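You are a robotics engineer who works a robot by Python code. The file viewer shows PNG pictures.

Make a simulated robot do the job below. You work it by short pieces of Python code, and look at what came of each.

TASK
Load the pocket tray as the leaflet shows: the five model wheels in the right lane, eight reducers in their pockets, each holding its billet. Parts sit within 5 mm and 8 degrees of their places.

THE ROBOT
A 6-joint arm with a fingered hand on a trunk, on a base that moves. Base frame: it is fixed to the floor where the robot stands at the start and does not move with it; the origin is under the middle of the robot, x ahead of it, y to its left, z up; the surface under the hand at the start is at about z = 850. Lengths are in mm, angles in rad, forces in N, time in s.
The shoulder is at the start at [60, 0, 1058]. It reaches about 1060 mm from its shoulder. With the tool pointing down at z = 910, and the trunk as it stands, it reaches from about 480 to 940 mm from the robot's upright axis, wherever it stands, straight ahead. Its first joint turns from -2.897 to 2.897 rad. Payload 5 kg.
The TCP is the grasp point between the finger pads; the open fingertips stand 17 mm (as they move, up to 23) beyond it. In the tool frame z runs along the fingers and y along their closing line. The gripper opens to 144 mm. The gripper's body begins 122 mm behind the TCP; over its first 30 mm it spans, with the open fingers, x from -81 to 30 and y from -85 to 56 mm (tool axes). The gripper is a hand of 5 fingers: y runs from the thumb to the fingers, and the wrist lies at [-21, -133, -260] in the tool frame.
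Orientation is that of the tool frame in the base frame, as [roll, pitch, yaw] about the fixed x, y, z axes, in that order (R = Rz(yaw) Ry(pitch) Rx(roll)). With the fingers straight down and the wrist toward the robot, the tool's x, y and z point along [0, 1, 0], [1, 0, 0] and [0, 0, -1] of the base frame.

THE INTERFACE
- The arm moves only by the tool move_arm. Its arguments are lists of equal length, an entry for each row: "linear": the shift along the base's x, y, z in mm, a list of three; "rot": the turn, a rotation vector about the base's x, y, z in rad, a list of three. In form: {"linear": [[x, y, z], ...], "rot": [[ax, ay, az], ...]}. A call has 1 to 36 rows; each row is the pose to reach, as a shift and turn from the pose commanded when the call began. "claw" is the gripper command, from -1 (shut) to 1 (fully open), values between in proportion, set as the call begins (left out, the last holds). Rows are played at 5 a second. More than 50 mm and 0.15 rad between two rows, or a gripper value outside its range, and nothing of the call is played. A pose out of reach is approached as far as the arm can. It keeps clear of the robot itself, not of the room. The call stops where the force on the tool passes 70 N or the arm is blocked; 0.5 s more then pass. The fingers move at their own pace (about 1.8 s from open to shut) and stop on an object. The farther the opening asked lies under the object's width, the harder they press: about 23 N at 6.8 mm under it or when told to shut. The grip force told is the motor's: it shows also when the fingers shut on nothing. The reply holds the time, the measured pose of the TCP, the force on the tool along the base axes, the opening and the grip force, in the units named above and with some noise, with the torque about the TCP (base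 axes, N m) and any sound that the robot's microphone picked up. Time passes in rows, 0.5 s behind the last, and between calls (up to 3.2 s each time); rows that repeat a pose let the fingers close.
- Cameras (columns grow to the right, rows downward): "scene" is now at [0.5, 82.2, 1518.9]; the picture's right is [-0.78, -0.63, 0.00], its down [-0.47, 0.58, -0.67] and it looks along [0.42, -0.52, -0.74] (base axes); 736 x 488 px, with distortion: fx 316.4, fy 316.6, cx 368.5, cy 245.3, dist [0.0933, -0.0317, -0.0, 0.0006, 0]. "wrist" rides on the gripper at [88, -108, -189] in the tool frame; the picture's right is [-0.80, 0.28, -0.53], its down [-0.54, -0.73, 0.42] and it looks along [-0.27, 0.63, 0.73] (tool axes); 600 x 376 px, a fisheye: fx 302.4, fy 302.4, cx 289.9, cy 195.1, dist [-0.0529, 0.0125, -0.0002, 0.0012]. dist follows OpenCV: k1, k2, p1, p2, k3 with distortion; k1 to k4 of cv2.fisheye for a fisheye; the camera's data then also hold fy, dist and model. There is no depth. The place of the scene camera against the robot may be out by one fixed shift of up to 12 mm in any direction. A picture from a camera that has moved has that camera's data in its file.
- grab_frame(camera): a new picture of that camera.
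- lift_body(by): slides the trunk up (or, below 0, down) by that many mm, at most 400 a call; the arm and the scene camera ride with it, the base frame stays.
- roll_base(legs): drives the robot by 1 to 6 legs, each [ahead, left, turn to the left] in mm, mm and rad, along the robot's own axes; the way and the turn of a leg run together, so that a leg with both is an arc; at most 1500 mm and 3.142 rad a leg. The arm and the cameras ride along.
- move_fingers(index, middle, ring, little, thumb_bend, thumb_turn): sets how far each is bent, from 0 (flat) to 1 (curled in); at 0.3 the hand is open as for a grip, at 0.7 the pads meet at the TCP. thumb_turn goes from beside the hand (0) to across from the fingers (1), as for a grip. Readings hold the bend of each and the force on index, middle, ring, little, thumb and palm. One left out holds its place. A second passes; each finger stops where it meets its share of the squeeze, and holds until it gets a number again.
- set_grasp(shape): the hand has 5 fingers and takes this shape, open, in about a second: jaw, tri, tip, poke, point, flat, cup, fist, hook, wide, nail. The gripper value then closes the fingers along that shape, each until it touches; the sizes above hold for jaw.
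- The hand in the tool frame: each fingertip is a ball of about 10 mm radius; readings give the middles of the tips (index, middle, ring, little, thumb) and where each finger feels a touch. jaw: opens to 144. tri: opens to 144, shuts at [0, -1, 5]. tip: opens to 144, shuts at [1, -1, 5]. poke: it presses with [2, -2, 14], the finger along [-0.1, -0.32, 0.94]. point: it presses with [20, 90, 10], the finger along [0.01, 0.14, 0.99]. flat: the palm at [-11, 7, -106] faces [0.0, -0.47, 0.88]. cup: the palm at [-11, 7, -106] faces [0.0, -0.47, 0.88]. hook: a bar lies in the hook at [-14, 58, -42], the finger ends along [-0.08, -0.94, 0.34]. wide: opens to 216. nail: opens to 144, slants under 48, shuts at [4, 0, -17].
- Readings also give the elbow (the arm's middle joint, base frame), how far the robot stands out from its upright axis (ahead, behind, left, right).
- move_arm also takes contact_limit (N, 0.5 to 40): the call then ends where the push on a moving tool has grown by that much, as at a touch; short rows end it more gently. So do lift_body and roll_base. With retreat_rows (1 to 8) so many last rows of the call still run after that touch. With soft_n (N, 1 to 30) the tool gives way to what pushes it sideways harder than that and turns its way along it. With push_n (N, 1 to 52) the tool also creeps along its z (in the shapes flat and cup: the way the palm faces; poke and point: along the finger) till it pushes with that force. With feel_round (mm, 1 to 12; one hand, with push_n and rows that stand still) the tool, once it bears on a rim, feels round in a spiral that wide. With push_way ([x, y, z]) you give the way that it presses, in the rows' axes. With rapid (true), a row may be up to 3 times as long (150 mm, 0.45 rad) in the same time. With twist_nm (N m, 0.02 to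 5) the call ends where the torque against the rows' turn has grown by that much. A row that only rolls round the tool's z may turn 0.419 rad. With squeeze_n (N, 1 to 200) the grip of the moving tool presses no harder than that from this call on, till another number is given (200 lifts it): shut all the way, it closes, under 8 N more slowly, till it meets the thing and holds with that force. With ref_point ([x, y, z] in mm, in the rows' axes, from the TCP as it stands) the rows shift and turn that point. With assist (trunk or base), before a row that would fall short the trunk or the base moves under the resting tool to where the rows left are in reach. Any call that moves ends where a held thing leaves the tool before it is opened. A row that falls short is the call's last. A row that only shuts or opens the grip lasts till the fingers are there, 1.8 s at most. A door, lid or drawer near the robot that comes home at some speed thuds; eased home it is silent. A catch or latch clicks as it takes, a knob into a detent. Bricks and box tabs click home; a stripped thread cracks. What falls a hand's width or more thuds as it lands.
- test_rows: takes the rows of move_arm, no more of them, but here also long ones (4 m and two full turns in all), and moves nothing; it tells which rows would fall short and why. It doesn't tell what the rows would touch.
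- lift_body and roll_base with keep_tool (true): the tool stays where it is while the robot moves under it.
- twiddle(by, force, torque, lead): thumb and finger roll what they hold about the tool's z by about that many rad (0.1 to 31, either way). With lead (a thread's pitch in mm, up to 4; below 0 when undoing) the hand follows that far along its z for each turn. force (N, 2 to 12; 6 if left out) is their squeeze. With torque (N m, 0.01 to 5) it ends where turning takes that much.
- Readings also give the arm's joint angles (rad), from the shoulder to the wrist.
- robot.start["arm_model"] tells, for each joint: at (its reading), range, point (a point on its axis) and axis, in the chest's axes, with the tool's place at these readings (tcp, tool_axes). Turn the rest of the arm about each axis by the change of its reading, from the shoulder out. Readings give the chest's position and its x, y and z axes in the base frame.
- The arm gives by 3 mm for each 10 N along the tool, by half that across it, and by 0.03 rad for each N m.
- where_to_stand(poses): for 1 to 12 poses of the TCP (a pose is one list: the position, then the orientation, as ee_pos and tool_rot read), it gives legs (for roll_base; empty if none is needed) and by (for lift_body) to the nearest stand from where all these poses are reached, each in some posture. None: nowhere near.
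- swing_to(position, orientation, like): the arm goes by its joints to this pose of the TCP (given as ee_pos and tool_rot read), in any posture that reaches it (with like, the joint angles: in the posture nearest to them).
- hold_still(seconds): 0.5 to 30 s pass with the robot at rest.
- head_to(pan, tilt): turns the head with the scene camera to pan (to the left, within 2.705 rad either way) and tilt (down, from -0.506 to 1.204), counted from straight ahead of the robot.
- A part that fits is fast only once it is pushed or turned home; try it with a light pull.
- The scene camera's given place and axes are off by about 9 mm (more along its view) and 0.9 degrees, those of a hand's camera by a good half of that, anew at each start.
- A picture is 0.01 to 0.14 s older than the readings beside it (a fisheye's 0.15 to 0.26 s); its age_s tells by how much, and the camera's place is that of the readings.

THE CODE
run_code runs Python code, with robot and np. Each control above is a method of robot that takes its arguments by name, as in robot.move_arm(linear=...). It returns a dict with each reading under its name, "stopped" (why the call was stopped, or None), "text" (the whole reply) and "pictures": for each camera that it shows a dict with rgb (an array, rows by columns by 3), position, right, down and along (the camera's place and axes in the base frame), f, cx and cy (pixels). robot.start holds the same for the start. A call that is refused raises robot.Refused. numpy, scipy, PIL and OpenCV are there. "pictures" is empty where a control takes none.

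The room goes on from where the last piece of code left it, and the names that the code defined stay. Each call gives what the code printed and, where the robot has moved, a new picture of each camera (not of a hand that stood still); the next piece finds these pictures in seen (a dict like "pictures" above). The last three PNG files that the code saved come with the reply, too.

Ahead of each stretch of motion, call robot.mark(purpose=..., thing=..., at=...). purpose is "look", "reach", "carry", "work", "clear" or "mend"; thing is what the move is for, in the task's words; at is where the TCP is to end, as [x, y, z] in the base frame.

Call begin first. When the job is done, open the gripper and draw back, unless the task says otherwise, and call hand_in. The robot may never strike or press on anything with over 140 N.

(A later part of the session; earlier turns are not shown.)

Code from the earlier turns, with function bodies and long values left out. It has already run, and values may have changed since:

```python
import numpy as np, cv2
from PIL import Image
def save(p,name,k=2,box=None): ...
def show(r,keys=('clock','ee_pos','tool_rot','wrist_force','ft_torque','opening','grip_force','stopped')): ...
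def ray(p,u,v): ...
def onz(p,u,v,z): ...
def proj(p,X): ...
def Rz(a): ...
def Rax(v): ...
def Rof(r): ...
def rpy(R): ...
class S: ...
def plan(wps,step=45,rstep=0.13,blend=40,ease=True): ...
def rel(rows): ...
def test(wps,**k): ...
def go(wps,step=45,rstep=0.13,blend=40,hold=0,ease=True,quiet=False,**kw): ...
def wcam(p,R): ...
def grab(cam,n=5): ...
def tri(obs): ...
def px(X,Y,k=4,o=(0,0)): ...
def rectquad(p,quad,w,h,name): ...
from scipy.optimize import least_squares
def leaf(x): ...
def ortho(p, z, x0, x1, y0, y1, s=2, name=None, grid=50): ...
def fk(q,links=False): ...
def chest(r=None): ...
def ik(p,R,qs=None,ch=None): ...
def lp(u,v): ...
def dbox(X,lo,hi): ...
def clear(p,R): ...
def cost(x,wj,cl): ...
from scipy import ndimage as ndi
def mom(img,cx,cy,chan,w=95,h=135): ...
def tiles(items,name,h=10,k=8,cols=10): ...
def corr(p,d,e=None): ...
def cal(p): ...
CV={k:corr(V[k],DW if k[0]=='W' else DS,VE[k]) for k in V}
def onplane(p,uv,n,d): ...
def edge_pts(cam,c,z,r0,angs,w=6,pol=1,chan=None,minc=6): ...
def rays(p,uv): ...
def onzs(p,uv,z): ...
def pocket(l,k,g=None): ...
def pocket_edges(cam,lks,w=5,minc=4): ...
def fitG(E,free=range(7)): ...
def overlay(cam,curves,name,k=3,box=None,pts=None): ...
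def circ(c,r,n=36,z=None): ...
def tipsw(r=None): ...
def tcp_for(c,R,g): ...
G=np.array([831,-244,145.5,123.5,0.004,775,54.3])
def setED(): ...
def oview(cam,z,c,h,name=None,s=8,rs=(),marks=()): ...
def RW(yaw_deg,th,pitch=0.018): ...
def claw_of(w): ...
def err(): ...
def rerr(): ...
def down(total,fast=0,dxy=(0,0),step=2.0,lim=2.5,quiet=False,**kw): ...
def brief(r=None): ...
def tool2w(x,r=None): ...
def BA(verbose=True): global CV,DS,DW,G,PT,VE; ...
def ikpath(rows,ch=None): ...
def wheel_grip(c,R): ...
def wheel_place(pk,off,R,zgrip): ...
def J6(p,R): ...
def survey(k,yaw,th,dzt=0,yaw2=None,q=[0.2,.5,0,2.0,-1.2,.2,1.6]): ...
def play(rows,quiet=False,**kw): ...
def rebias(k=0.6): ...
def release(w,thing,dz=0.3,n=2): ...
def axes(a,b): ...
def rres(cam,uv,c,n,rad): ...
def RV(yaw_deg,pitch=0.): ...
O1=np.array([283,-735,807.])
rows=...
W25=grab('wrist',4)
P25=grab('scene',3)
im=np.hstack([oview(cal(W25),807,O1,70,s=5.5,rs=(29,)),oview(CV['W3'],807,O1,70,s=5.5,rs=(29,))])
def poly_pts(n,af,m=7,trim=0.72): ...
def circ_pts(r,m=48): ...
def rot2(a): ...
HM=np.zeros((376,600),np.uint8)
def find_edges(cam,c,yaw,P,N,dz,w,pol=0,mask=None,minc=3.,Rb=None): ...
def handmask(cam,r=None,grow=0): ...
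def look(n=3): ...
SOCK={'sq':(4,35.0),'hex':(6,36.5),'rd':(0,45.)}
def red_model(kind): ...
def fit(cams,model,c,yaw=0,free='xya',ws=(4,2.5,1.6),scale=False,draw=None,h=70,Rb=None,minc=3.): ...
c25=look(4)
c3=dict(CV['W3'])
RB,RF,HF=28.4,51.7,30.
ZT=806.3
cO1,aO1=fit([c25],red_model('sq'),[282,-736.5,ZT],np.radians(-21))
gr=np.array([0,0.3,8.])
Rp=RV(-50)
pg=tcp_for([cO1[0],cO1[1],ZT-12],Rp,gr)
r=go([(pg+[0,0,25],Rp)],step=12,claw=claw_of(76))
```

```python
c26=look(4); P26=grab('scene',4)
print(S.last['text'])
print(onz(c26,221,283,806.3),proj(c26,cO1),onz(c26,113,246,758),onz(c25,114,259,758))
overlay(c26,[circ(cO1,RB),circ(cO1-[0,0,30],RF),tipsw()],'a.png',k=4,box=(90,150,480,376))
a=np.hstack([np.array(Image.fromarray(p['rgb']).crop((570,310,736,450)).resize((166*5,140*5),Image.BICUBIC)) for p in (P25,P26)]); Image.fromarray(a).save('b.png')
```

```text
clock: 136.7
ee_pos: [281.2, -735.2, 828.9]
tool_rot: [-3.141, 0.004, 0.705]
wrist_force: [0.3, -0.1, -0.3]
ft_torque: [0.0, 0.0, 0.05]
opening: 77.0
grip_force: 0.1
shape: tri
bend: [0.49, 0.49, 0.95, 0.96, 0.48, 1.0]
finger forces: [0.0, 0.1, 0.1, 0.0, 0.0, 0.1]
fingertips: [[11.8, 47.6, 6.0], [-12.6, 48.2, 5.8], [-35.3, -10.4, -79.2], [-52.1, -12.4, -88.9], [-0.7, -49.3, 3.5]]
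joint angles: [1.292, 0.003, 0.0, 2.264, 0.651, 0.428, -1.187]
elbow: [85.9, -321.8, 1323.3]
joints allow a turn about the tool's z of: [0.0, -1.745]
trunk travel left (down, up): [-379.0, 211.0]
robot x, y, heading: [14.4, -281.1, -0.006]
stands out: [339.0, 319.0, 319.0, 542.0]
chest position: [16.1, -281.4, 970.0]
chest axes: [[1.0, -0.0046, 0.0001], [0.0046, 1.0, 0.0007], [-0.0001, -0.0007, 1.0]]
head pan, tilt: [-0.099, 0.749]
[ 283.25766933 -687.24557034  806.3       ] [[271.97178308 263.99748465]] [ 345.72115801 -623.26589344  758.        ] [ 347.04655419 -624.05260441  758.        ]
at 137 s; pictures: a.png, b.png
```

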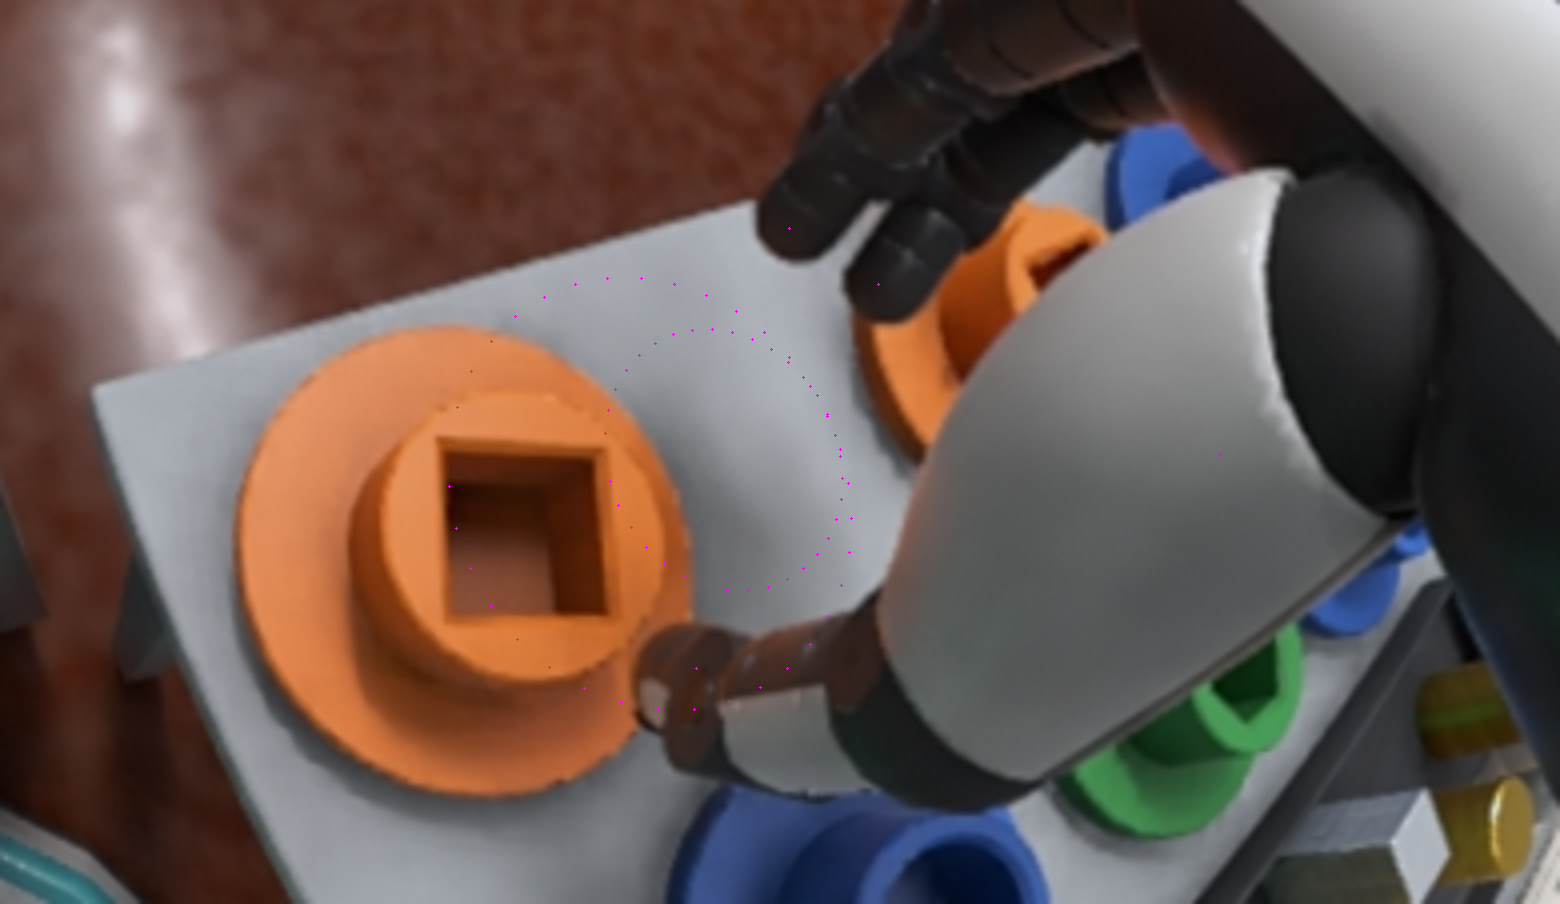

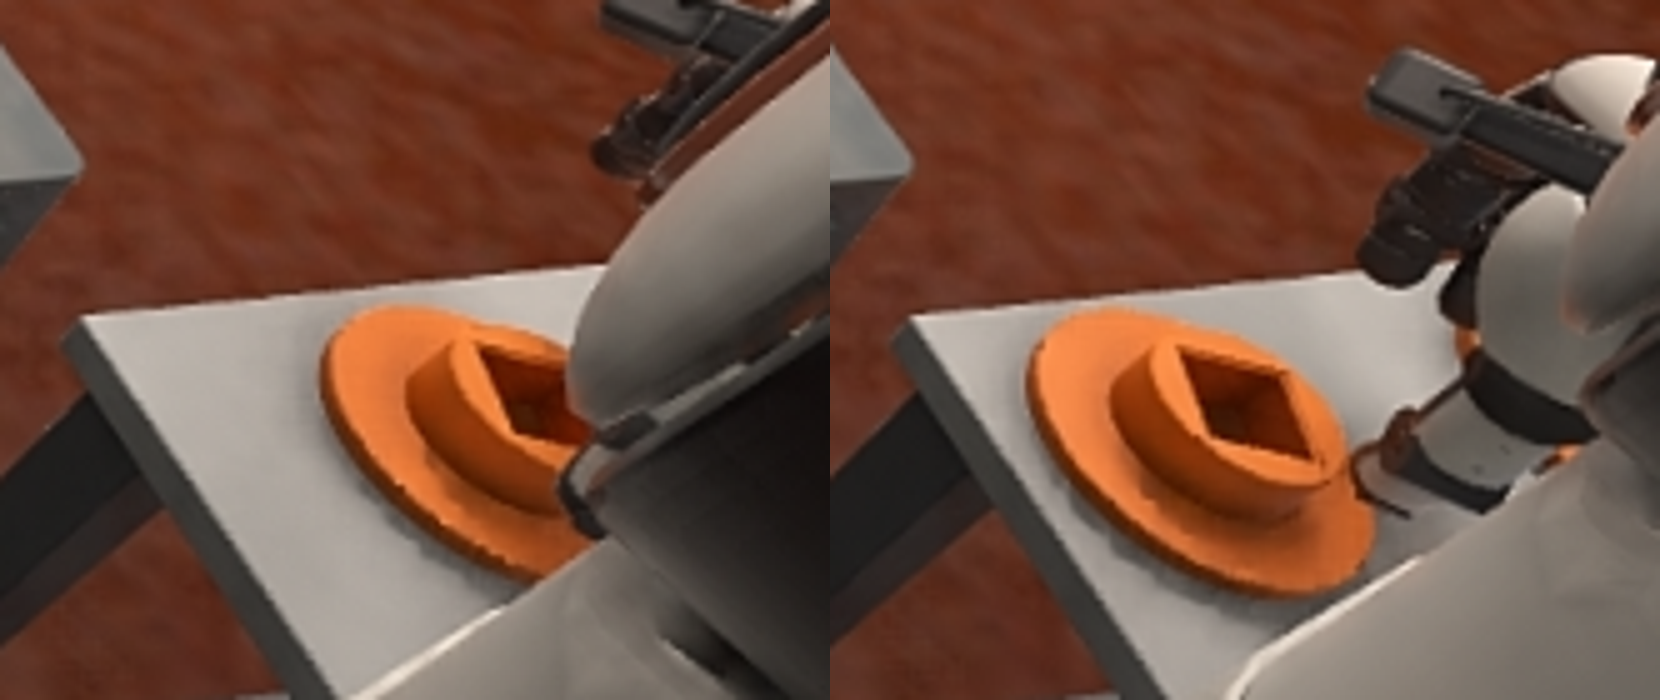

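```python
cO1,aO1=fit([c26],red_model('sq'),[283,-687,ZT],np.radians(-21),draw='a.png')
RED={'O2':['sq',[283,-866],0],'B1':['rd',[283,-997],0],'O3':['sq',[281,-1130],-17],'B2':['rd',[165,-736],0],'G1':['hex',[165,-866],47],'B3':['rd',[165,-997],0],'G2':['hex',[156,-1133],57]}
SOCK['hex']=(6,33.5); SOCK['rd']=(0,42.)
for k,(kind,c,a) in RED.items():
    print(k,end=' '); cc,aa=fit([c3],red_model(kind),[*c,ZT],np.radians(a),ws=(6,4,2.5),scale=(k not in('O3',)),free='xy' if kind=='rd' else 'xya'); RED[k]=[kind,cc,aa]
overlay(c26,[circ(v[1],RB) for v in RED.values()]+[circ(v[1]-[0,0,30],RF) for v in RED.values()],'b.png',k=4,box=(200,150,500,376))
```

```text
fit [ 283.  -687.4  806.3] yaw -21.4 n 112 mad 0.53  
O2 fit [ 282.  -865.2  806.3] yaw -0.0 n 116 mad 0.26 ('grow', array([-0.2 , -0.39, -0.18])) 
B1 fit [ 282.  -994.5  806.3] yaw 0.0 n 110 mad 0.27 ('grow', array([-0.1 , -0.48,  0.2 ])) 
O3 fit [  282.6 -1124.2   806.3] yaw -19.2 n 60 mad 0.4  
B2 fit [ 164.6 -735.9  806.3] yaw 0.0 n 108 mad 0.34 ('grow', array([ 0.17, -0.44,  0.47])) 
G1 fit [ 164.4 -865.6  806.3] yaw 55.0 n 130 mad 0.29 ('grow', array([ 0.14, -0.08,  0.04])) 
B3 fit [ 164.6 -995.   806.3] yaw 0.0 n 125 mad 0.45 ('grow', array([ 0.15, -0.07, -0.11])) 
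G2 fit [  154.5 -1130.7   806.3] yaw 56.4 n 127 mad 0.42 ('grow', array([ 0.31,  0.45, -0.28]))
at 137 s; pictures: a.png, b.png
```

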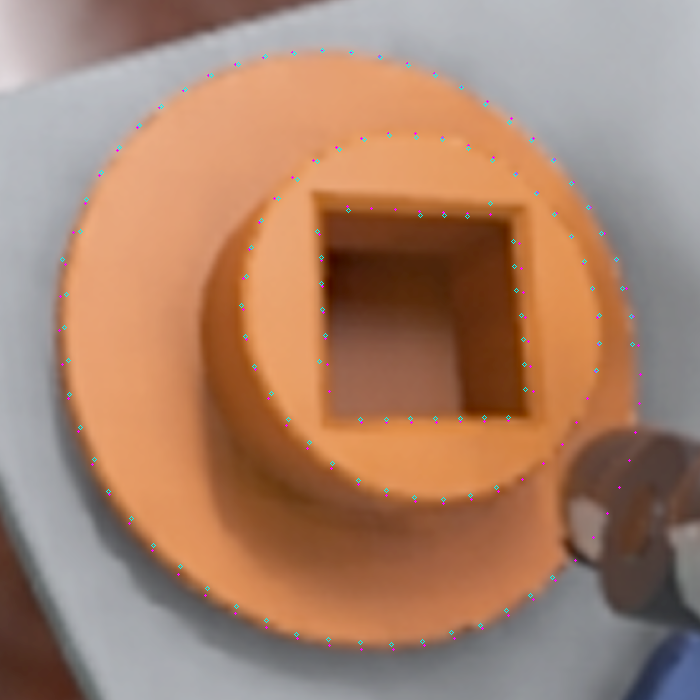

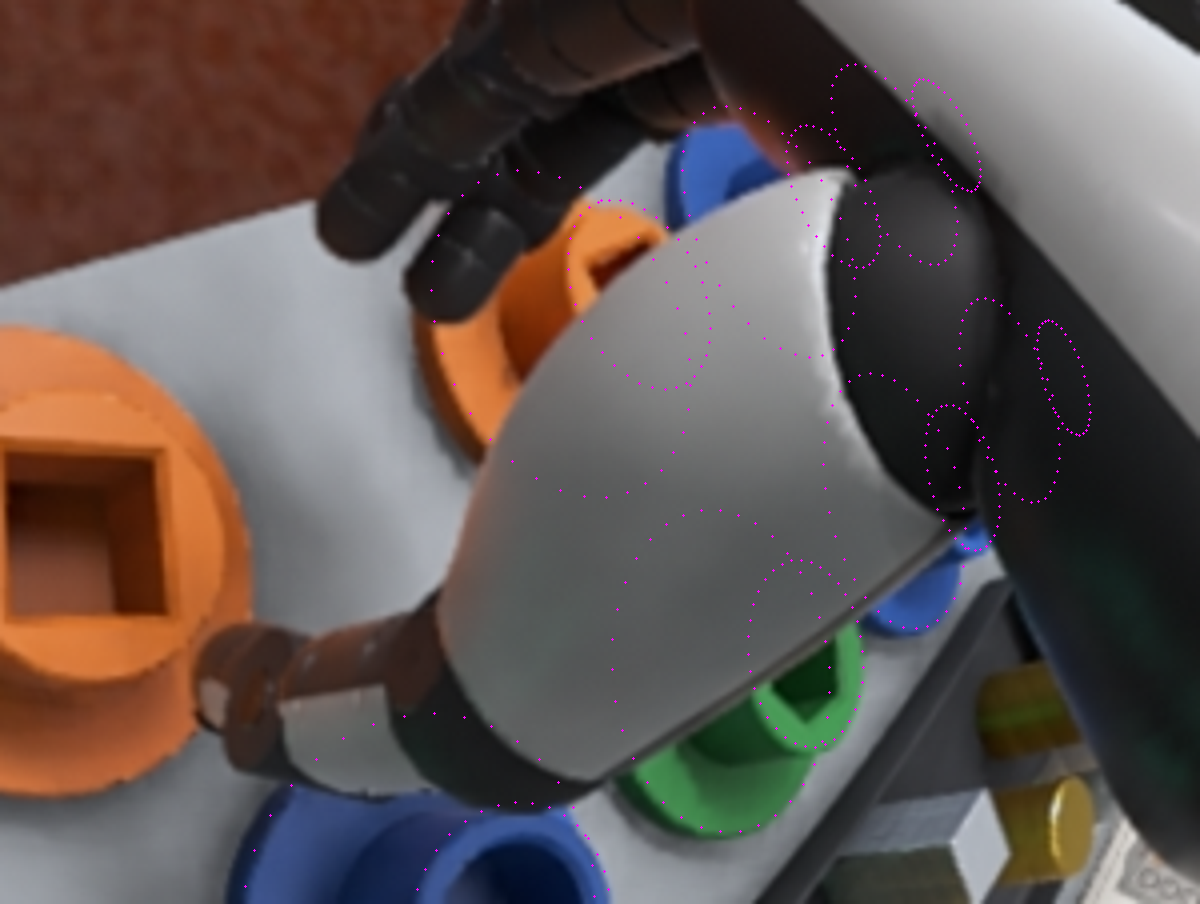

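```python
gr=np.array([0,0.3,5.3]); pg=tcp_for([cO1[0],cO1[1],ZT-12],Rp,gr)
robot.mark(purpose="mend",thing="orange reducer",at=pg.round().tolist())
rows=plan([(S.p+[0,12,8],Rp),(pg+[0,-5,36],Rp),(pg+[0,0,27],Rp)],step=16,blend=8); ikpath(rows)
r=play(rows+[rows[-1]])
c27=look(2); cO1,aO1=fit([c27],red_model('sq'),cO1,aO1,draw='a.png')
```

```text
ik err 0.0 max step [0.01 0.04 0.   0.04 0.03 0.02 0.03] min [ 1.25 -0.12  0.    2.28  0.61  0.38 -1.17] max [ 1.29 -0.01  0.    2.4   0.66  0.42 -1.1 ]
t 138.2 ee [283.3, -687.9, 827.4] err [ 0.5 -0.7  0.8] [-2.  2.  6.] F [-0.1, 0.1, -0.3] T [0.0, 0.02, -0.01] open 77.4 ff [0.1, 0.0, 0.0, 0.0, 0.0, 0.1] {}
fit [ 283.7 -685.6  806.3] yaw -22.9 n 96 mad 0.46
at 138 s; pictures: scene, wrist, a.png
```

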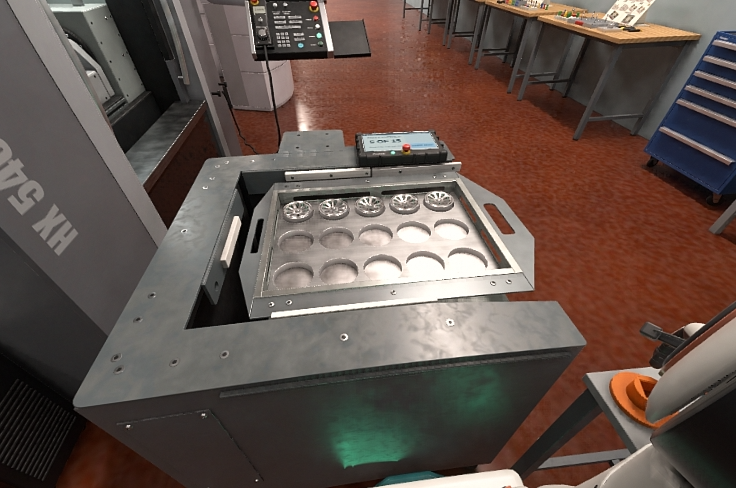

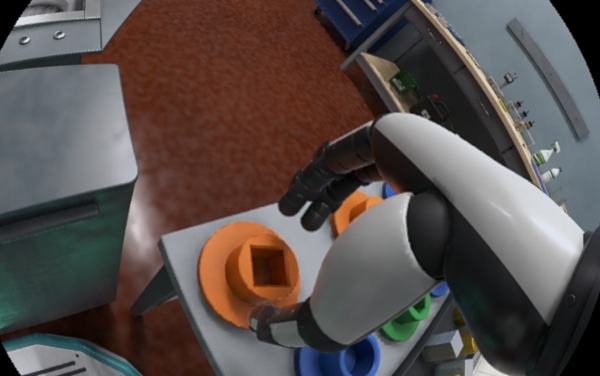

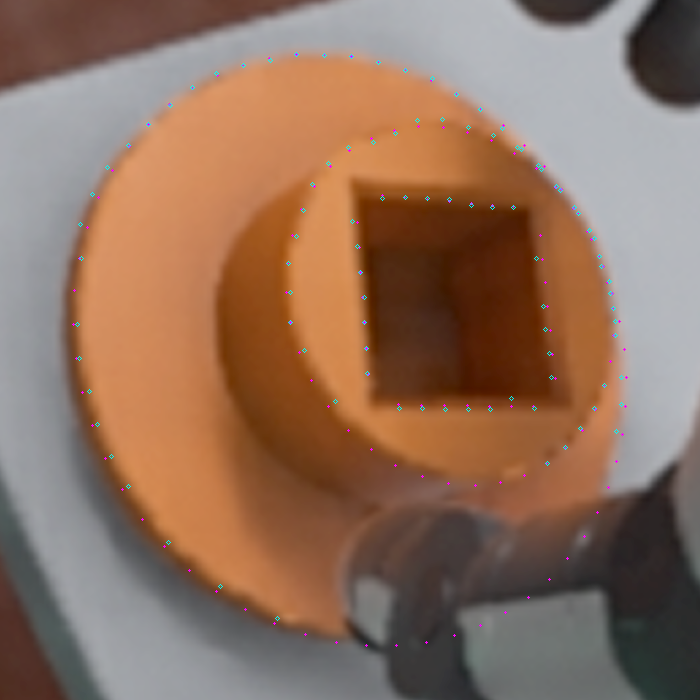

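```python
def sock_yaw(cams,kind,c,yaw,draw=None):
    n,af=SOCK[kind]; P,N=poly_pts(n,af+1.0,m=9 if n==4 else 7,trim=0.7); m=len(P)//n
    model=[(P[i*m:(i+1)*m],N[i*m:(i+1)*m],0,1) for i in range(n)]
    return fit(cams,model,c,yaw,free='a',ws=(3,1.5,1.0),scale=True,draw=draw)[1]
for cam in (c25,c26,c27): sock_yaw([cam],'sq',[281.6,-736.4,ZT] if cam is c25 else cO1,np.radians(-21))
cO1=np.array([283.3,-686.8,ZT]); aO1=np.radians(-21)
def descend_to(pg,R,lim=3,step=5):
    n=max(2,int(np.ceil((S.p[2]-pg[2])/step))); p0=S.p.copy()
    rows=[(np.r_[p0[:2]+(pg[:2]-p0[:2])*min(1,2*(i+1)/n),p0[2]+(pg[2]-p0[2])*(i+1)/n],R) for i in range(n)]
    return play(rows,contact_limit=lim)
pg=tcp_for([cO1[0],cO1[1],ZT-12],Rp,gr)
robot.mark(purpose="reach",thing="orange reducer",at=pg.round().tolist())
r=descend_to(pg,Rp); assert not r['stopped']
r=play([(S.p,S.R)]*4,claw=claw_of(40),squeeze_n=16); print(r['touch'],r['fingertips'])
c28=look(2); cg,ag=fit([c28],red_model('sq'),cO1,aO1,draw='a.png'); ag=sock_yaw([c28],'sq',cg,aO1)
```

```text
fit [ 281.6 -736.4  806.3] yaw -20.8 n 33 mad 0.13 ('grow', array([ 1.5 , -0.45, -0.47, -0.89])) 
fit [ 283.7 -685.6  806.3] yaw -21.3 n 34 mad 0.05 ('grow', array([-1.08, -2.31, -0.97,  0.42])) 
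fit [ 283.7 -685.6  806.3] yaw -22.4 n 36 mad 0.16 ('grow', array([-0.65, -0.5 , -0.01, -1.5 ])) 
t 139.9 ee [283.6, -685.0, 801.4] err [0.5 1.6 1.8] [-1.  3.  8.] F [-0.4, -0.4, -0.7] T [0.03, 0.03, 0.01] open 77.4 ff [0.1, 0.0, 0.0, 0.0, 0.1, 0.0] {}
t 141.7 ee [283.6, -685.0, 801.2] err [0.5 1.6 1.6] [-1.  3.  8.] F [-0.7, 0.3, 0.0] T [0.02, 0.01, -0.04] open 50.3 ff [6.8, 7.9, 0.0, 0.1, 14.6, 0.0] {'mean force': [-0.03, -0.16, 0.09]}
[[10.2, 25.8, 4.7], [-9.6, 27.8, 4.4], None, None, [-1.1, -28.0, 4.2]] [[11.8, 34.3, 5.0], [-12.3, 34.3, 5.4], [-35.2, -8.5, -89.8], [-51.6, -9.5, -98.3], [0.0, -37.1, 4.1]]
fit [ 282.3 -685.4  806.3] yaw -21.8 n 62 mad 0.19  
fit [ 282.3 -685.4  806.3] yaw -21.5 n 31 mad 0.04 ('grow', array([-0.92, -0.42, -0.74, -1.13]))
at 142 s; pictures: scene, wrist, a.png
```

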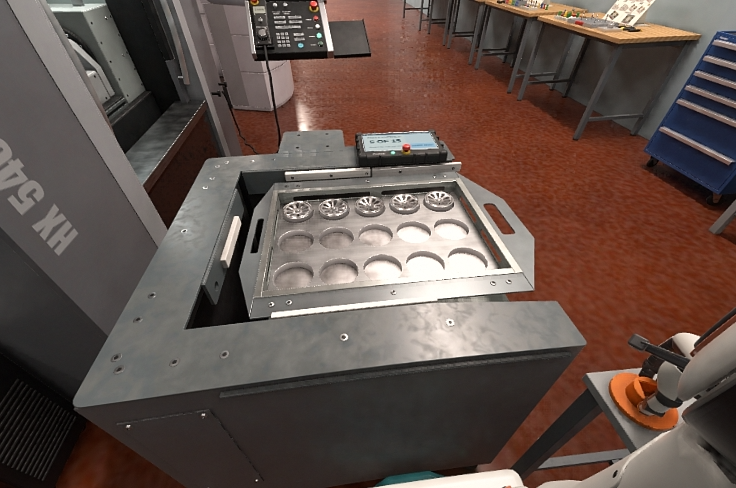

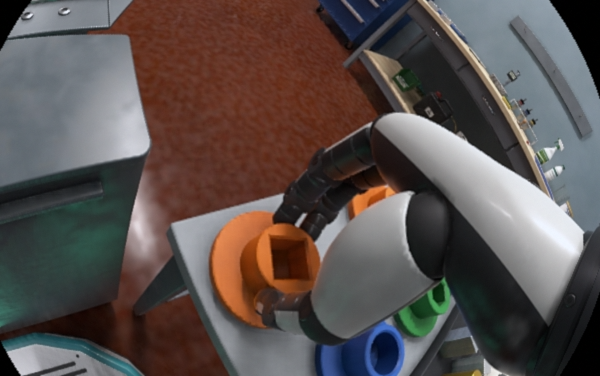

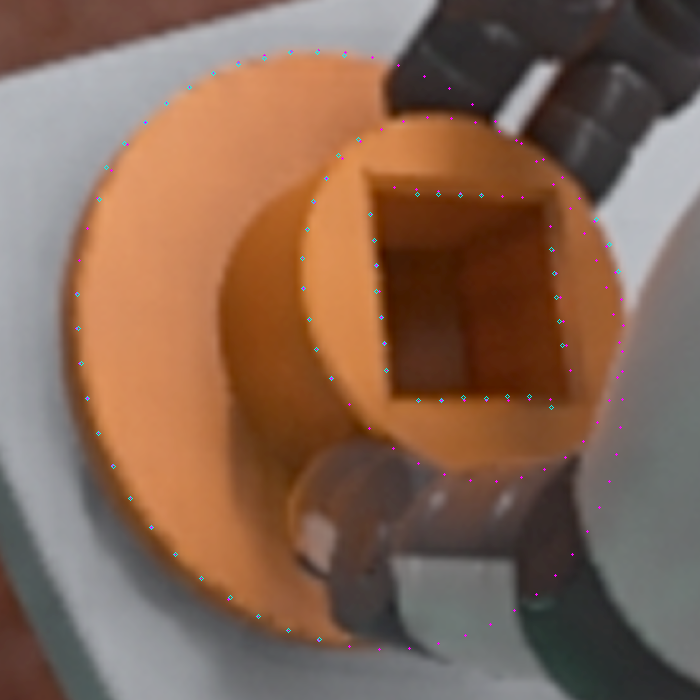

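```python
class Held: pass
def set_held(c,a,kind):
    Held.R=Rof(S.last); Held.ee=np.array(S.last['ee_pos']); Held.rel=Held.R.T@(np.array(c)-Held.ee); Held.Rrel=Held.R.T@Rz(a); Held.kind=kind; Held.a=a
def held_pose(r=None):
    r=r or S.last; R=Rof(r); M=R@Held.Rrel
    return np.array(r['ee_pos'])+R@Held.rel,np.arctan2(M[1,0],M[0,0]),M
def tool_for(c,a):
    R=Rz(a)@Held.Rrel.T; return np.array(c,float)-R@Held.rel,R
set_held((cg+[0.4,0.1,0]),np.radians(-21.4),'sq')
HR=48.3; ZF=752.4
pk=pocket(1,1); pt_,Rt_=tool_for([pk[0],pk[1],ZF+HR],0.)
robot.mark(purpose="carry",thing="orange reducer",at=pt_.round().tolist())
hov=pt_+[0,0,775-ZF+7]
rows=plan([(S.p+[0,0,20],S.R),(np.r_[S.p[:2],925],S.R),(np.r_[hov[0]-150,hov[1]-50,925],Rt_),(np.r_[hov[:2],890],Rt_),(hov+[0,0,14],Rt_)],step=42,blend=45); ikpath(rows)
rows=[(S.p+[0,0,4],S.R)]+rows+[(hov+[0,0,7],Rt_),(hov+[0,0,2],Rt_),(hov,Rt_),(hov,Rt_)]
r=play(rows); print(r['touch'])
c29=look(3)
hc,ha,_=held_pose(); print('by arm',hc.round(1),np.degrees(ha).round(1),'pocket',pk.round(1))
cf,af_=fit([c29],red_model('sq'),hc,ha,draw='a.png'); sock_yaw([c29],'sq',cf,ha)
overlay(c29,[circ(pocket(l,k),G[6],60) for l in range(3) for k in range(1,4)],'b.png',k=4,box=(40,60,380,376))
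```

```text
ik err 0.0 max step [0.1  0.1  0.   0.13 0.21 0.11 0.19] min [ 0.26 -0.26  0.    1.24 -0.43  0.39 -1.11] max [1.24 0.69 0.   2.4  0.64 0.73 0.24]
t 147.8 ee [829.9, -492.5, 825.5] err [-0.2  1.4  0.3] [-5.  1.  1.] F [-0.8, -0.2, -1.7] T [0.02, -0.03, -0.04] open 49.4 ff [6.7, 7.8, 0.1, 0.0, 13.9, 0.0] {}
[[10.6, 25.9, 4.7], [-10.8, 28.0, 5.7], None, None, [-0.9, -28.4, 3.2]]
by arm [ 829.2 -493.1  830.6] 0.0 pocket [ 829.3 -494.5  775. ]
fit [ 829.4 -492.7  830.6] yaw -0.8 n 58 mad 0.28  
fit [ 829.4 -492.7  830.6] yaw -1.6 n 30 mad 0.18 ('grow', array([-0.81, -0.29,  0.03,  2.28]))
at 148 s; pictures: scene, wrist, a.png, b.png
```

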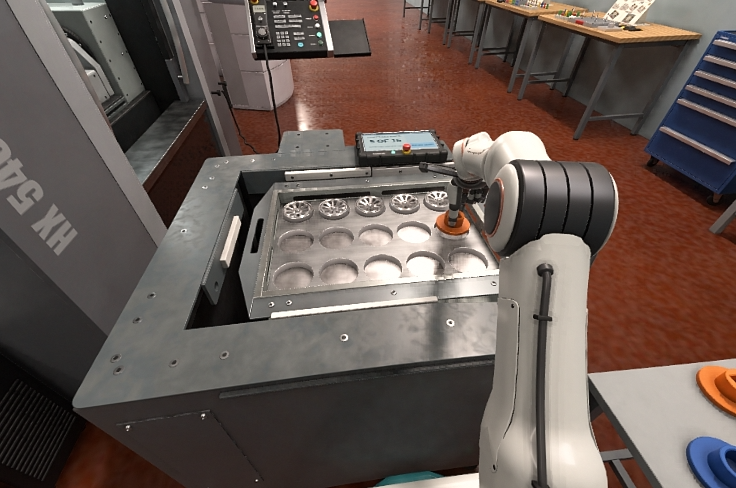

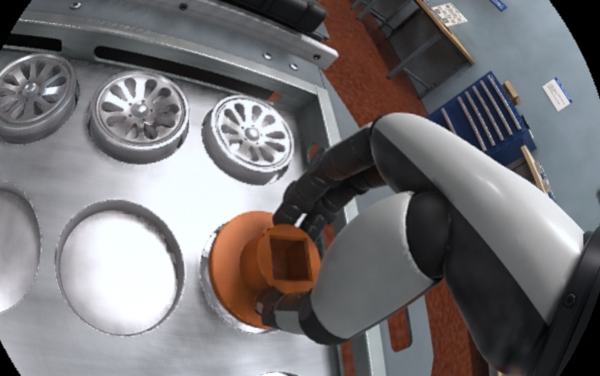

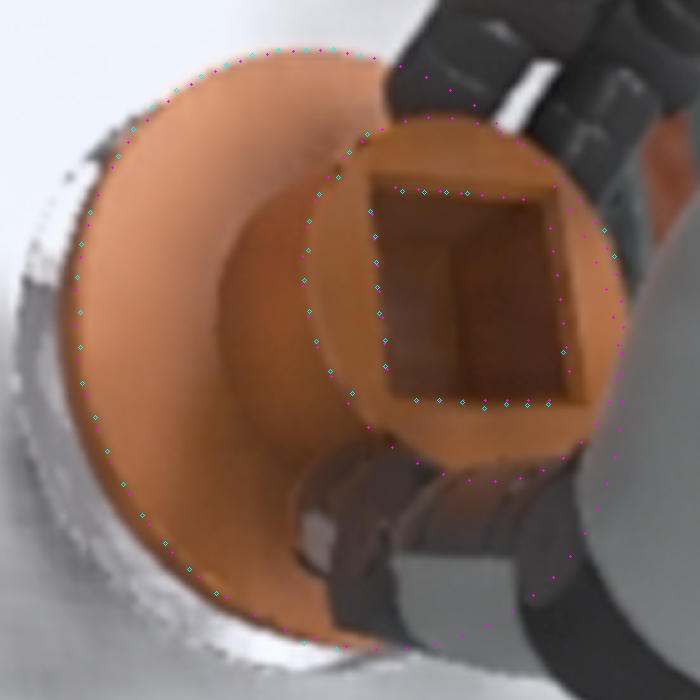

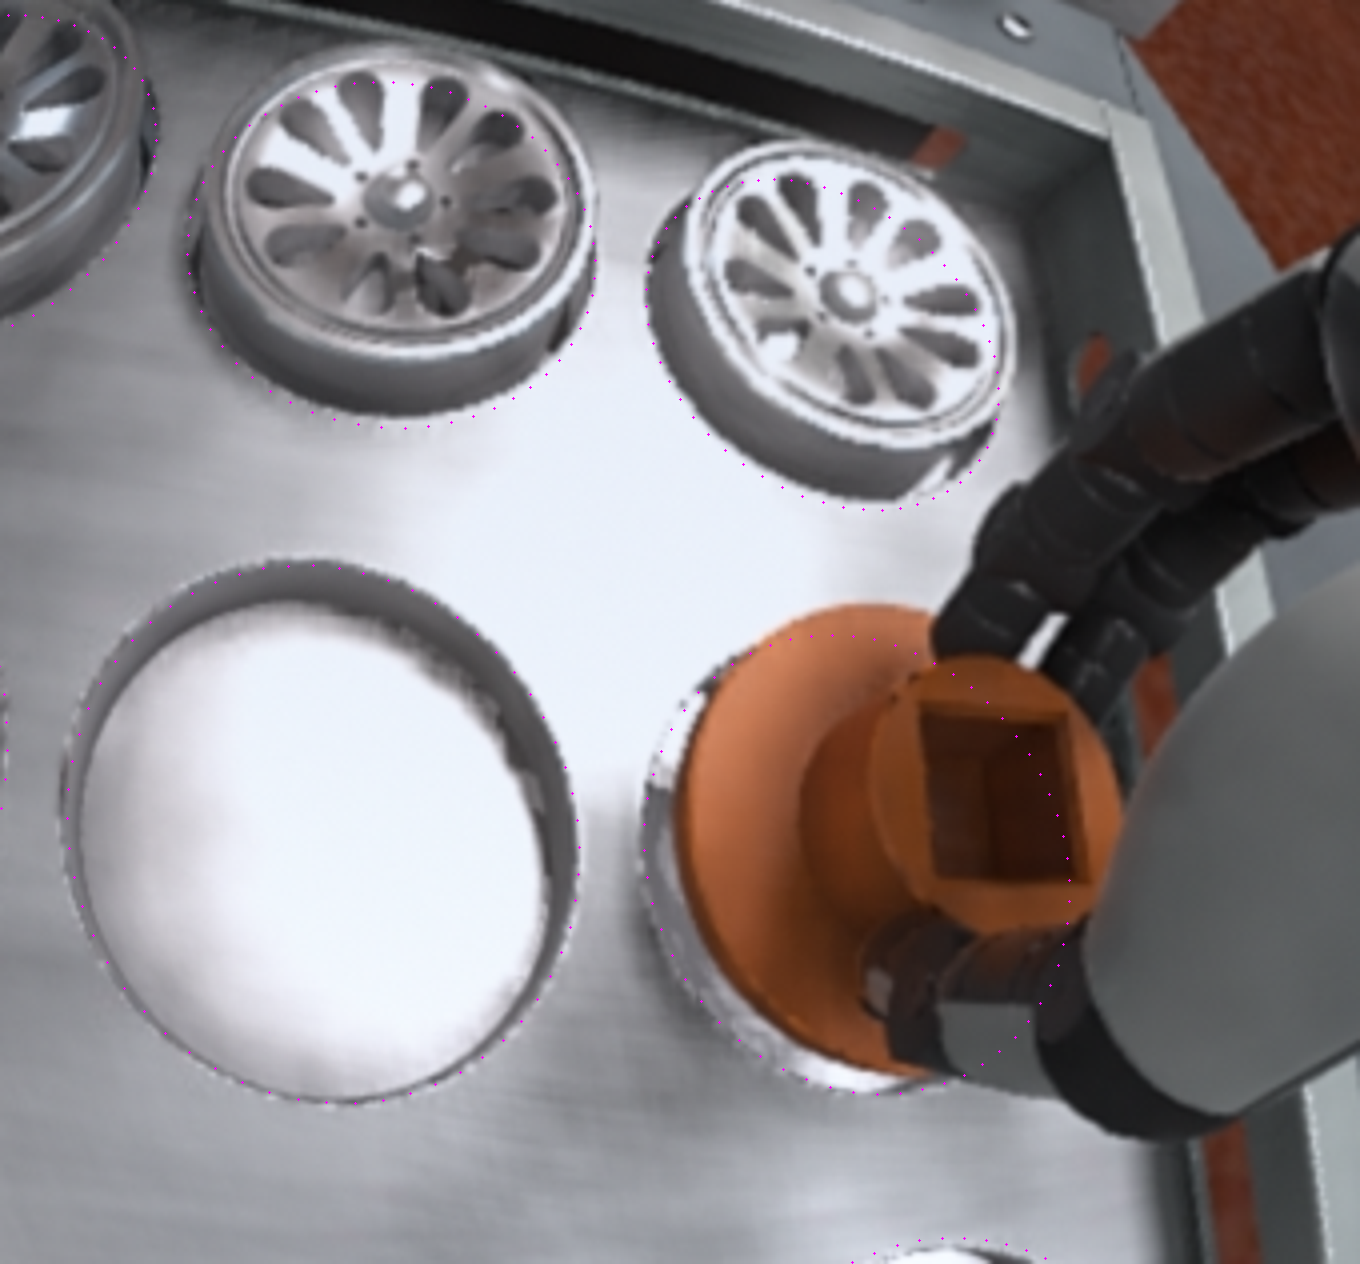

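```python
def lower_in(d,zend,lim=3,R=None,slow=12):
    R=S.R if R is None else R; p0=S.p.copy(); d=np.r_[d[:2],0]; tot=p0[2]-zend
    zs=[1.5,4]; 
    while zs[-1]<tot+3: z=zs[-1]; zs.append(z+(3 if z<slow else (5 if z<tot-7 else 2)))
    rows=[(p0+d*(0.7 if i==0 else 1)-[0,0,z],R) for i,z in enumerate(zs)]
    r=play(rows,contact_limit=lim); print('above goal',round(r['ee_pos'][2]-zend,1)); return r
r=lower_in([0.1,-1.2],pt_[2],R=Rz(np.radians(0.8))@S.R)
c30=look(3); hc,ha,_=held_pose(); print('by arm',hc.round(1),np.degrees(ha).round(1))
cf,af_=fit([c30],red_model('sq'),hc,ha,draw='a.png')
```

```text
touch in row 7 of 12
t 149.7 ee [828.2, -494.8, 813.4] err [-2.   0.3  0. ] [-4.  3.  6.] F [0.4, -0.1, -3.1] T [-0.02, -0.02, -0.01] open 49.4 ff [6.8, 7.8, 0.0, 0.1, 14.1, 0.1] {}
above goal 17.8
by arm [ 827.5 -495.4  818.5] 1.1
fit [ 828.1 -494.1  818.5] yaw -9.4 n 51 mad 0.26
at 150 s; pictures: scene, wrist, a.png
```

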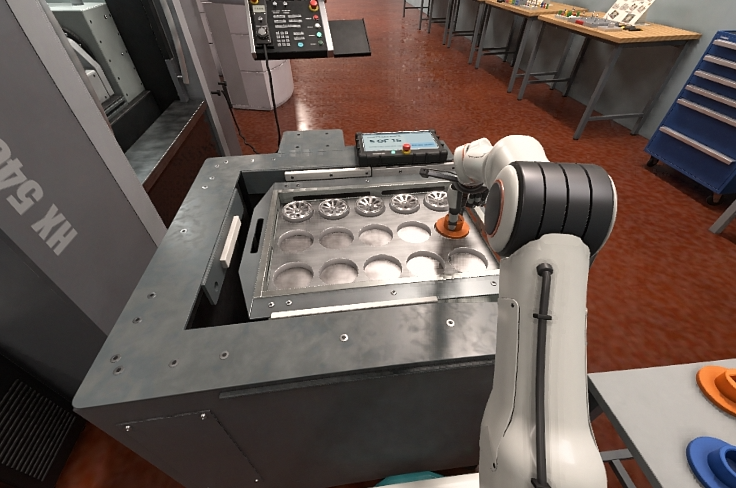

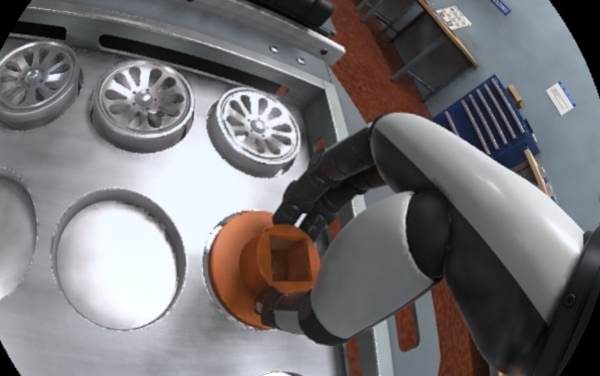

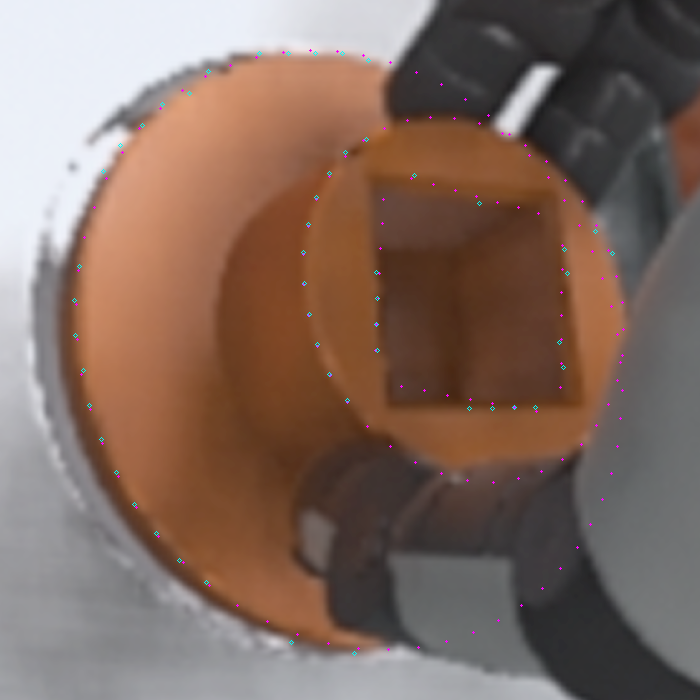

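```python
r=lower_in([2.0,0.2],pt_[2],lim=4,slow=4)
c30=look(3); hc,ha,_=held_pose(); print('by arm',hc.round(1),np.degrees(ha).round(1),r['touch'])
cf,af_=fit([c30],red_model('sq'),hc,ha,free='xy',draw='a.png')
```

```text
touch in row 8 of 8
t 152.0 ee [832.0, -493.6, 794.5] err [-0.2  1.3  0. ] [-4.  3.  6.] F [0.0, 1.7, -1.2] T [-0.04, 0.0, -0.02] open 48.8 ff [7.2, 8.2, 0.1, 0.0, 14.9, 0.1] {}
above goal -1.1
by arm [ 831.3 -494.2  799.6] 1.1 [[10.4, 26.1, 5.1], [-8.5, 27.4, 6.2], None, None, [-0.5, -28.6, 3.5]]
fit [ 829.4 -494.2  799.6] yaw 1.1 n 53 mad 0.46
at 152 s; pictures: scene, wrist, a.png
```

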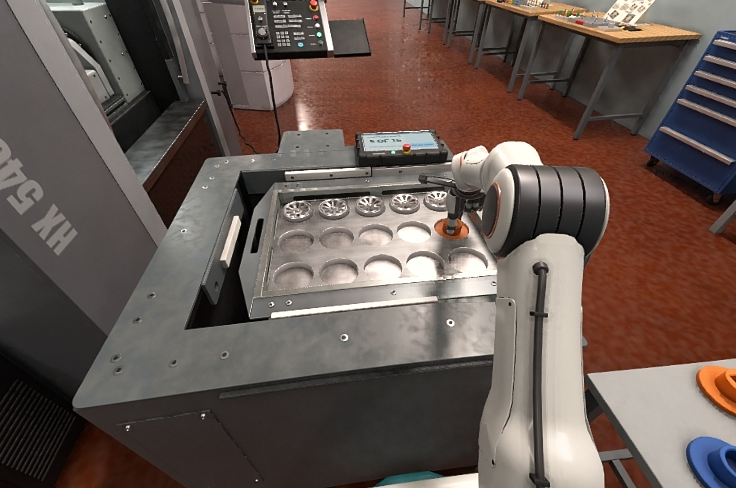

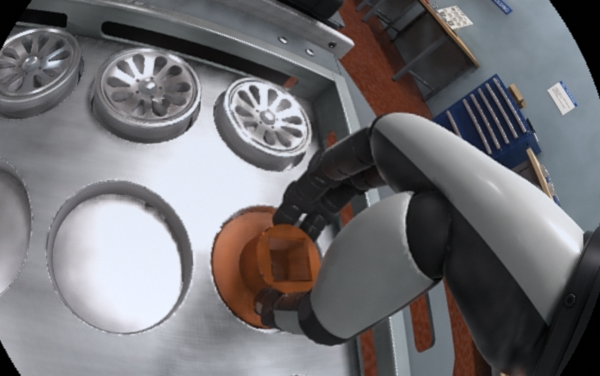

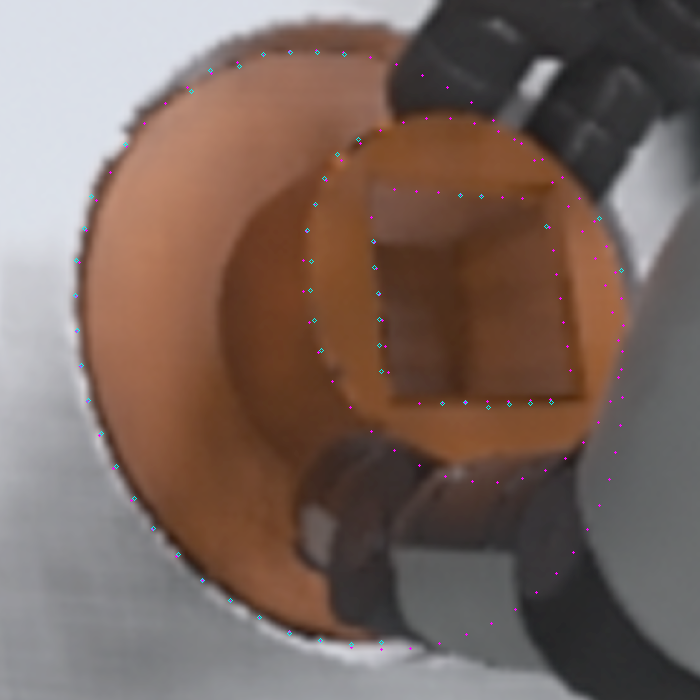

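```python
ZF=751.6; NAME={'O':'orange reducer','B':'blue reducer','G':'green reducer'}
def colmask(rgb,col):
    h=cv2.cvtColor(rgb,cv2.COLOR_RGB2HSV).astype(int); H,S_,V_=h[...,0],h[...,1],h[...,2]
    return {'O':(H>=6)&(H<=20)&(S_>110)&(V_>70),'B':(H>=100)&(H<=125)&(S_>100),'G':(H>=50)&(H<=80)&(S_>80)}[col]
def present(cam,c,col):
    """share of the flange ring that shows the colour, and share of a ring just outside that does"""
    m=colmask(cam['rgb'],col); out=[]
    for r_ in (46,59):
        uv=np.round(proj(cam,circ(np.array(c)-[0,0,HF],r_,72))).astype(int); uv=uv[(uv[:,0]>=0)&(uv[:,0]<600)&(uv[:,1]>=0)&(uv[:,1]<376)]
        ok=~cam['mask'][uv[:,1],uv[:,0]]; out.append(round(float(m[uv[ok,1],uv[ok,0]].mean()),2))
    return out
def to_table(pg,R,zpre=27,zc=915,claw=None):
    up=np.r_[S.p[:2],zc-15]
    wps=[(np.r_[S.p[:2],S.p[2]+45],S.R),(up+(np.r_[pg[:2],zc]-up)*0.15+[0,0,10],S.R),(np.r_[pg[:2],zc]+(up-np.r_[pg[:2],zc])*0.12,R),(pg+[0,0,zpre+38],R),(pg+[0,0,zpre+7],R)]
    rows=plan(wps,step=44,blend=40)+[(pg+[0,0,zpre+2],R),(pg+[0,0,zpre],R),(pg+[0,0,zpre],R)]; Q=ikpath(rows)
    assert np.abs(Q[:,5]).min()>0.12
    return play(rows,**({} if claw is None else {'claw':claw}))
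def reach_red(name,yaw):
    kind,c,a=RED[name]; R=RV(yaw); pg=tcp_for([c[0],c[1],ZT-11],R,gr)
    robot.mark(purpose="reach",thing=NAME[name[0]],at=pg.round().tolist())
    to_table(pg,R,zpre=29)
    cam=look(2); cc,aa=fit([cam],red_model(kind),c,a,free='xy',draw='a.png')
    if kind!='rd': aa=sock_yaw([cam],kind,cc,a)
    pr=present(cam,cc,name[0]); print('moved',(cc-c).round(1),'present',pr)
    RED[name]=[kind,cc,aa]; return R,(np.abs(cc-c).max()<5 and pr[0]>0.85)
def grip_red(name,R):
    kind,c,a=RED[name]; pg=tcp_for([c[0],c[1],ZT-11],R,gr)
    r=descend_to(pg,R); assert not r['stopped']
    r=play([(S.p,S.R)]*4,claw=claw_of(40),squeeze_n=16); print(r['touch']); assert 45<r['opening']<56
    cam=look(2); cc,aa=fit([cam],red_model(kind),c,a,free='xy',draw='b.png')
    if kind!='rd': aa=sock_yaw([cam],kind,cc,a)
    set_held(cc,aa,kind); print('in hand',Held.rel.round(1))
release(74,"orange reducer",dz=0.5,n=2); DONE={'O1':(1,1)}
Rp,ok=reach_red('O2',-72); print(ok)
```

```text
t 153.7 ee [830.8, -493.7, 794.9] err [-1.4  1.2 -0.1] [-2.  2.  6.] F [0.5, -0.6, 0.3] T [-0.01, 0.03, 0.01] open 75.3 ff [0.0, 0.0, 0.1, 0.1, 0.0, 0.0] {}
ik err 0.0 max step [0.08 0.08 0.   0.09 0.11 0.06 0.13] min [ 0.26  0.1   0.    1.29 -0.42  0.34 -0.13] max [ 1.26  0.71  0.    1.94 -0.06  0.68  0.24]
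t 159.3 ee [280.6, -865.5, 829.3] err [-1.3 -0.6 -0.3] [-1.  2.  4.] F [-0.6, -0.1, -0.1] T [0.02, -0.04, -0.01] open 75.3 ff [0.1, 0.0, 0.1, 0.0, 0.1, 0.1] {}
fit [ 280.4 -865.3  806.3] yaw -0.0 n 101 mad 0.48  
fit [ 280.4 -865.3  806.3] yaw -0.3 n 35 mad 0.05 ('grow', array([ 0.3 , -0.18, -0.83, -1.57])) 
moved [-1.7 -0.1  0. ] present [1.0, 0.0]
True
at 159 s; pictures: scene, wrist, a.png
```

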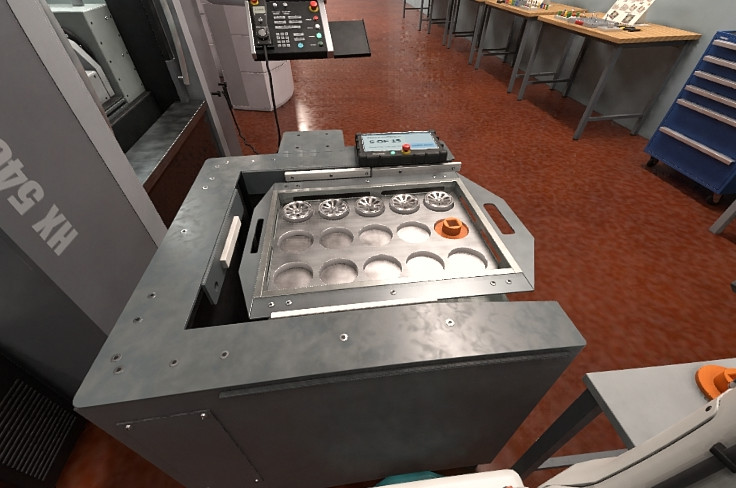

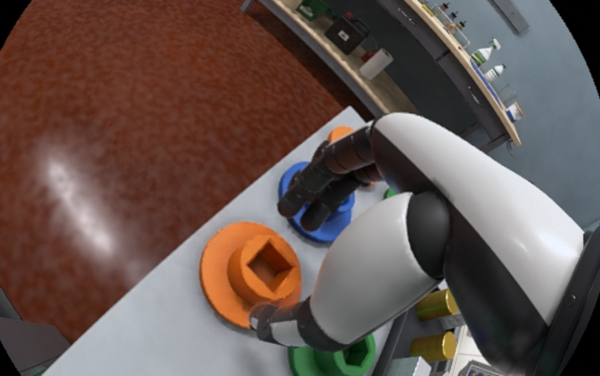

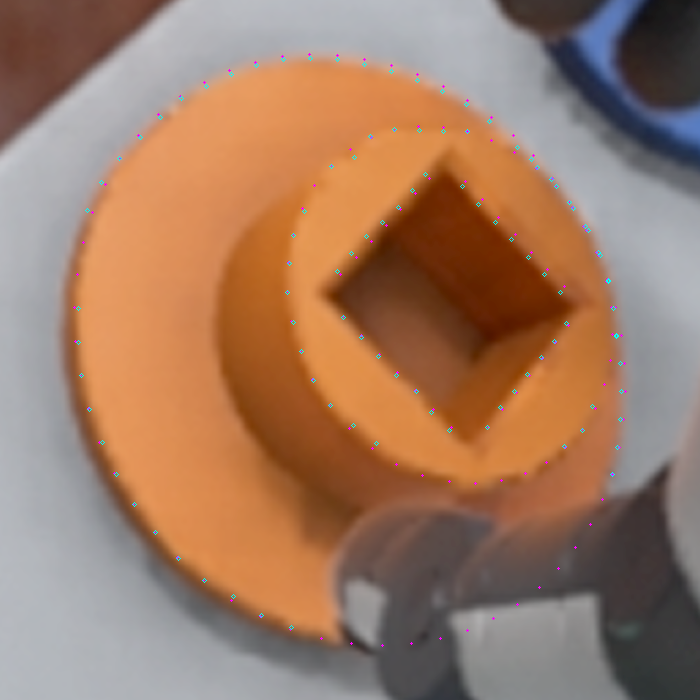

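```python
def carry_red(name,lk,a_goal):
    global pt_,pk
    pk=pocket(*lk)+[0.3,0,0]; pt_,Rt_=tool_for([pk[0],pk[1],ZF+HR],np.radians(a_goal))
    robot.mark(purpose="carry",thing=NAME[name[0]],at=pt_.round().tolist())
    hov=pt_+[0,0,775-ZF+6]; p0=S.p.copy(); d=hov[:2]-p0[:2]; d/=np.linalg.norm(d)
    rows=plan([(p0+[0,0,60],S.R),(np.r_[p0[:2]+d*70,925],S.R),(np.r_[hov[:2]-d*90,925],Rt_),(np.r_[hov[:2],885],Rt_),(hov+[0,0,14],Rt_)],step=42,blend=40)
    rows=[(p0+[0,0,4],S.R)]+rows+[(hov+[0,0,7],Rt_),(hov+[0,0,2],Rt_),(hov,Rt_),(hov,Rt_)]
    Q=ikpath(rows); assert np.abs(Q[:,5]).min()>0.12
    r=play(rows); assert r['opening']>45
    cam=look(3); hc,ha,_=held_pose()
    cf,_=fit([cam],red_model(Held.kind),hc,ha,free='xy')
    ya=sock_yaw([cam],Held.kind,cf,ha) if Held.kind!='rd' else ha
    print('by arm',(hc-pk)[:2].round(1),'by camera',(cf-pk)[:2].round(1),'yaw',np.degrees([ha,ya]).round(1))
    overlay(cam,[circ(pocket(l,k),G[6],60) for l in range(2) for k in range(1,6)]+[circ(cf-[0,0,HF],RF,60)],'a.png',k=3.5,box=(40,60,380,376))
    return (hc+cf)[:2]/2-pk[:2]
grip_red('O2',Rp)
e=carry_red('O2',(1,3),90)
```

```text
t 160.8 ee [278.8, -861.9, 799.7] err [-1.5  3.1 -0.9] [1. 2. 4.] F [0.2, 0.0, 0.5] T [0.0, 0.01, 0.0] open 75.3 ff [0.1, 0.1, 0.1, 0.1, 0.0, 0.0] {}
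t 162.5 ee [278.8, -862.1, 800.0] err [-1.5  2.9 -0.6] [-1.  2.  4.] F [-0.1, 0.5, -0.1] T [0.03, 0.01, -0.02] open 50.9 ff [7.0, 6.2, 0.0, 0.1, 13.5, 0.0] {'mean force': [0.02, -0.29, 0.22]}
[[9.7, 26.9, 4.5], [-9.8, 28.2, 5.3], None, None, [-1.5, -28.0, 3.9]]
fit [ 279.4 -862.3  806.3] yaw -0.3 n 64 mad 0.32  
fit [ 279.4 -862.3  806.3] yaw 0.8 n 32 mad 0.03 ('grow', array([ 0.59, -0.34, -1.03, -1.44])) 
in hand [ 0.5  0.4 -6.3]
ik err 0.0 max step [0.07 0.08 0.   0.11 0.09 0.1  0.1 ] min [ 0.04 -0.05  0.    1.32 -0.29  0.27 -0.91] max [1.26 0.66 0.   2.06 0.24 0.79 0.07]
t 169.3 ee [827.1, -247.2, 822.9] err [-2.1  0.8 -0.1] [-0.  1.  2.] F [0.6, -0.8, -2.0] T [0.02, 0.0, -0.01] open 50.4 ff [7.2, 6.5, 0.0, 0.1, 13.3, 0.1] {}
fit [ 826.6 -248.   829.2] yaw 90.1 n 59 mad 0.21  
fit [ 826.6 -248.   829.2] yaw 90.3 n 31 mad 0.05 ('grow', array([-0.64, -0.53, -1.59, -1.48])) 
by arm [-2.1  0.8] by camera [-2.9 -0.7] yaw [90.1 90.3]
at 169 s; pictures: scene, wrist, b.png, a.png
```

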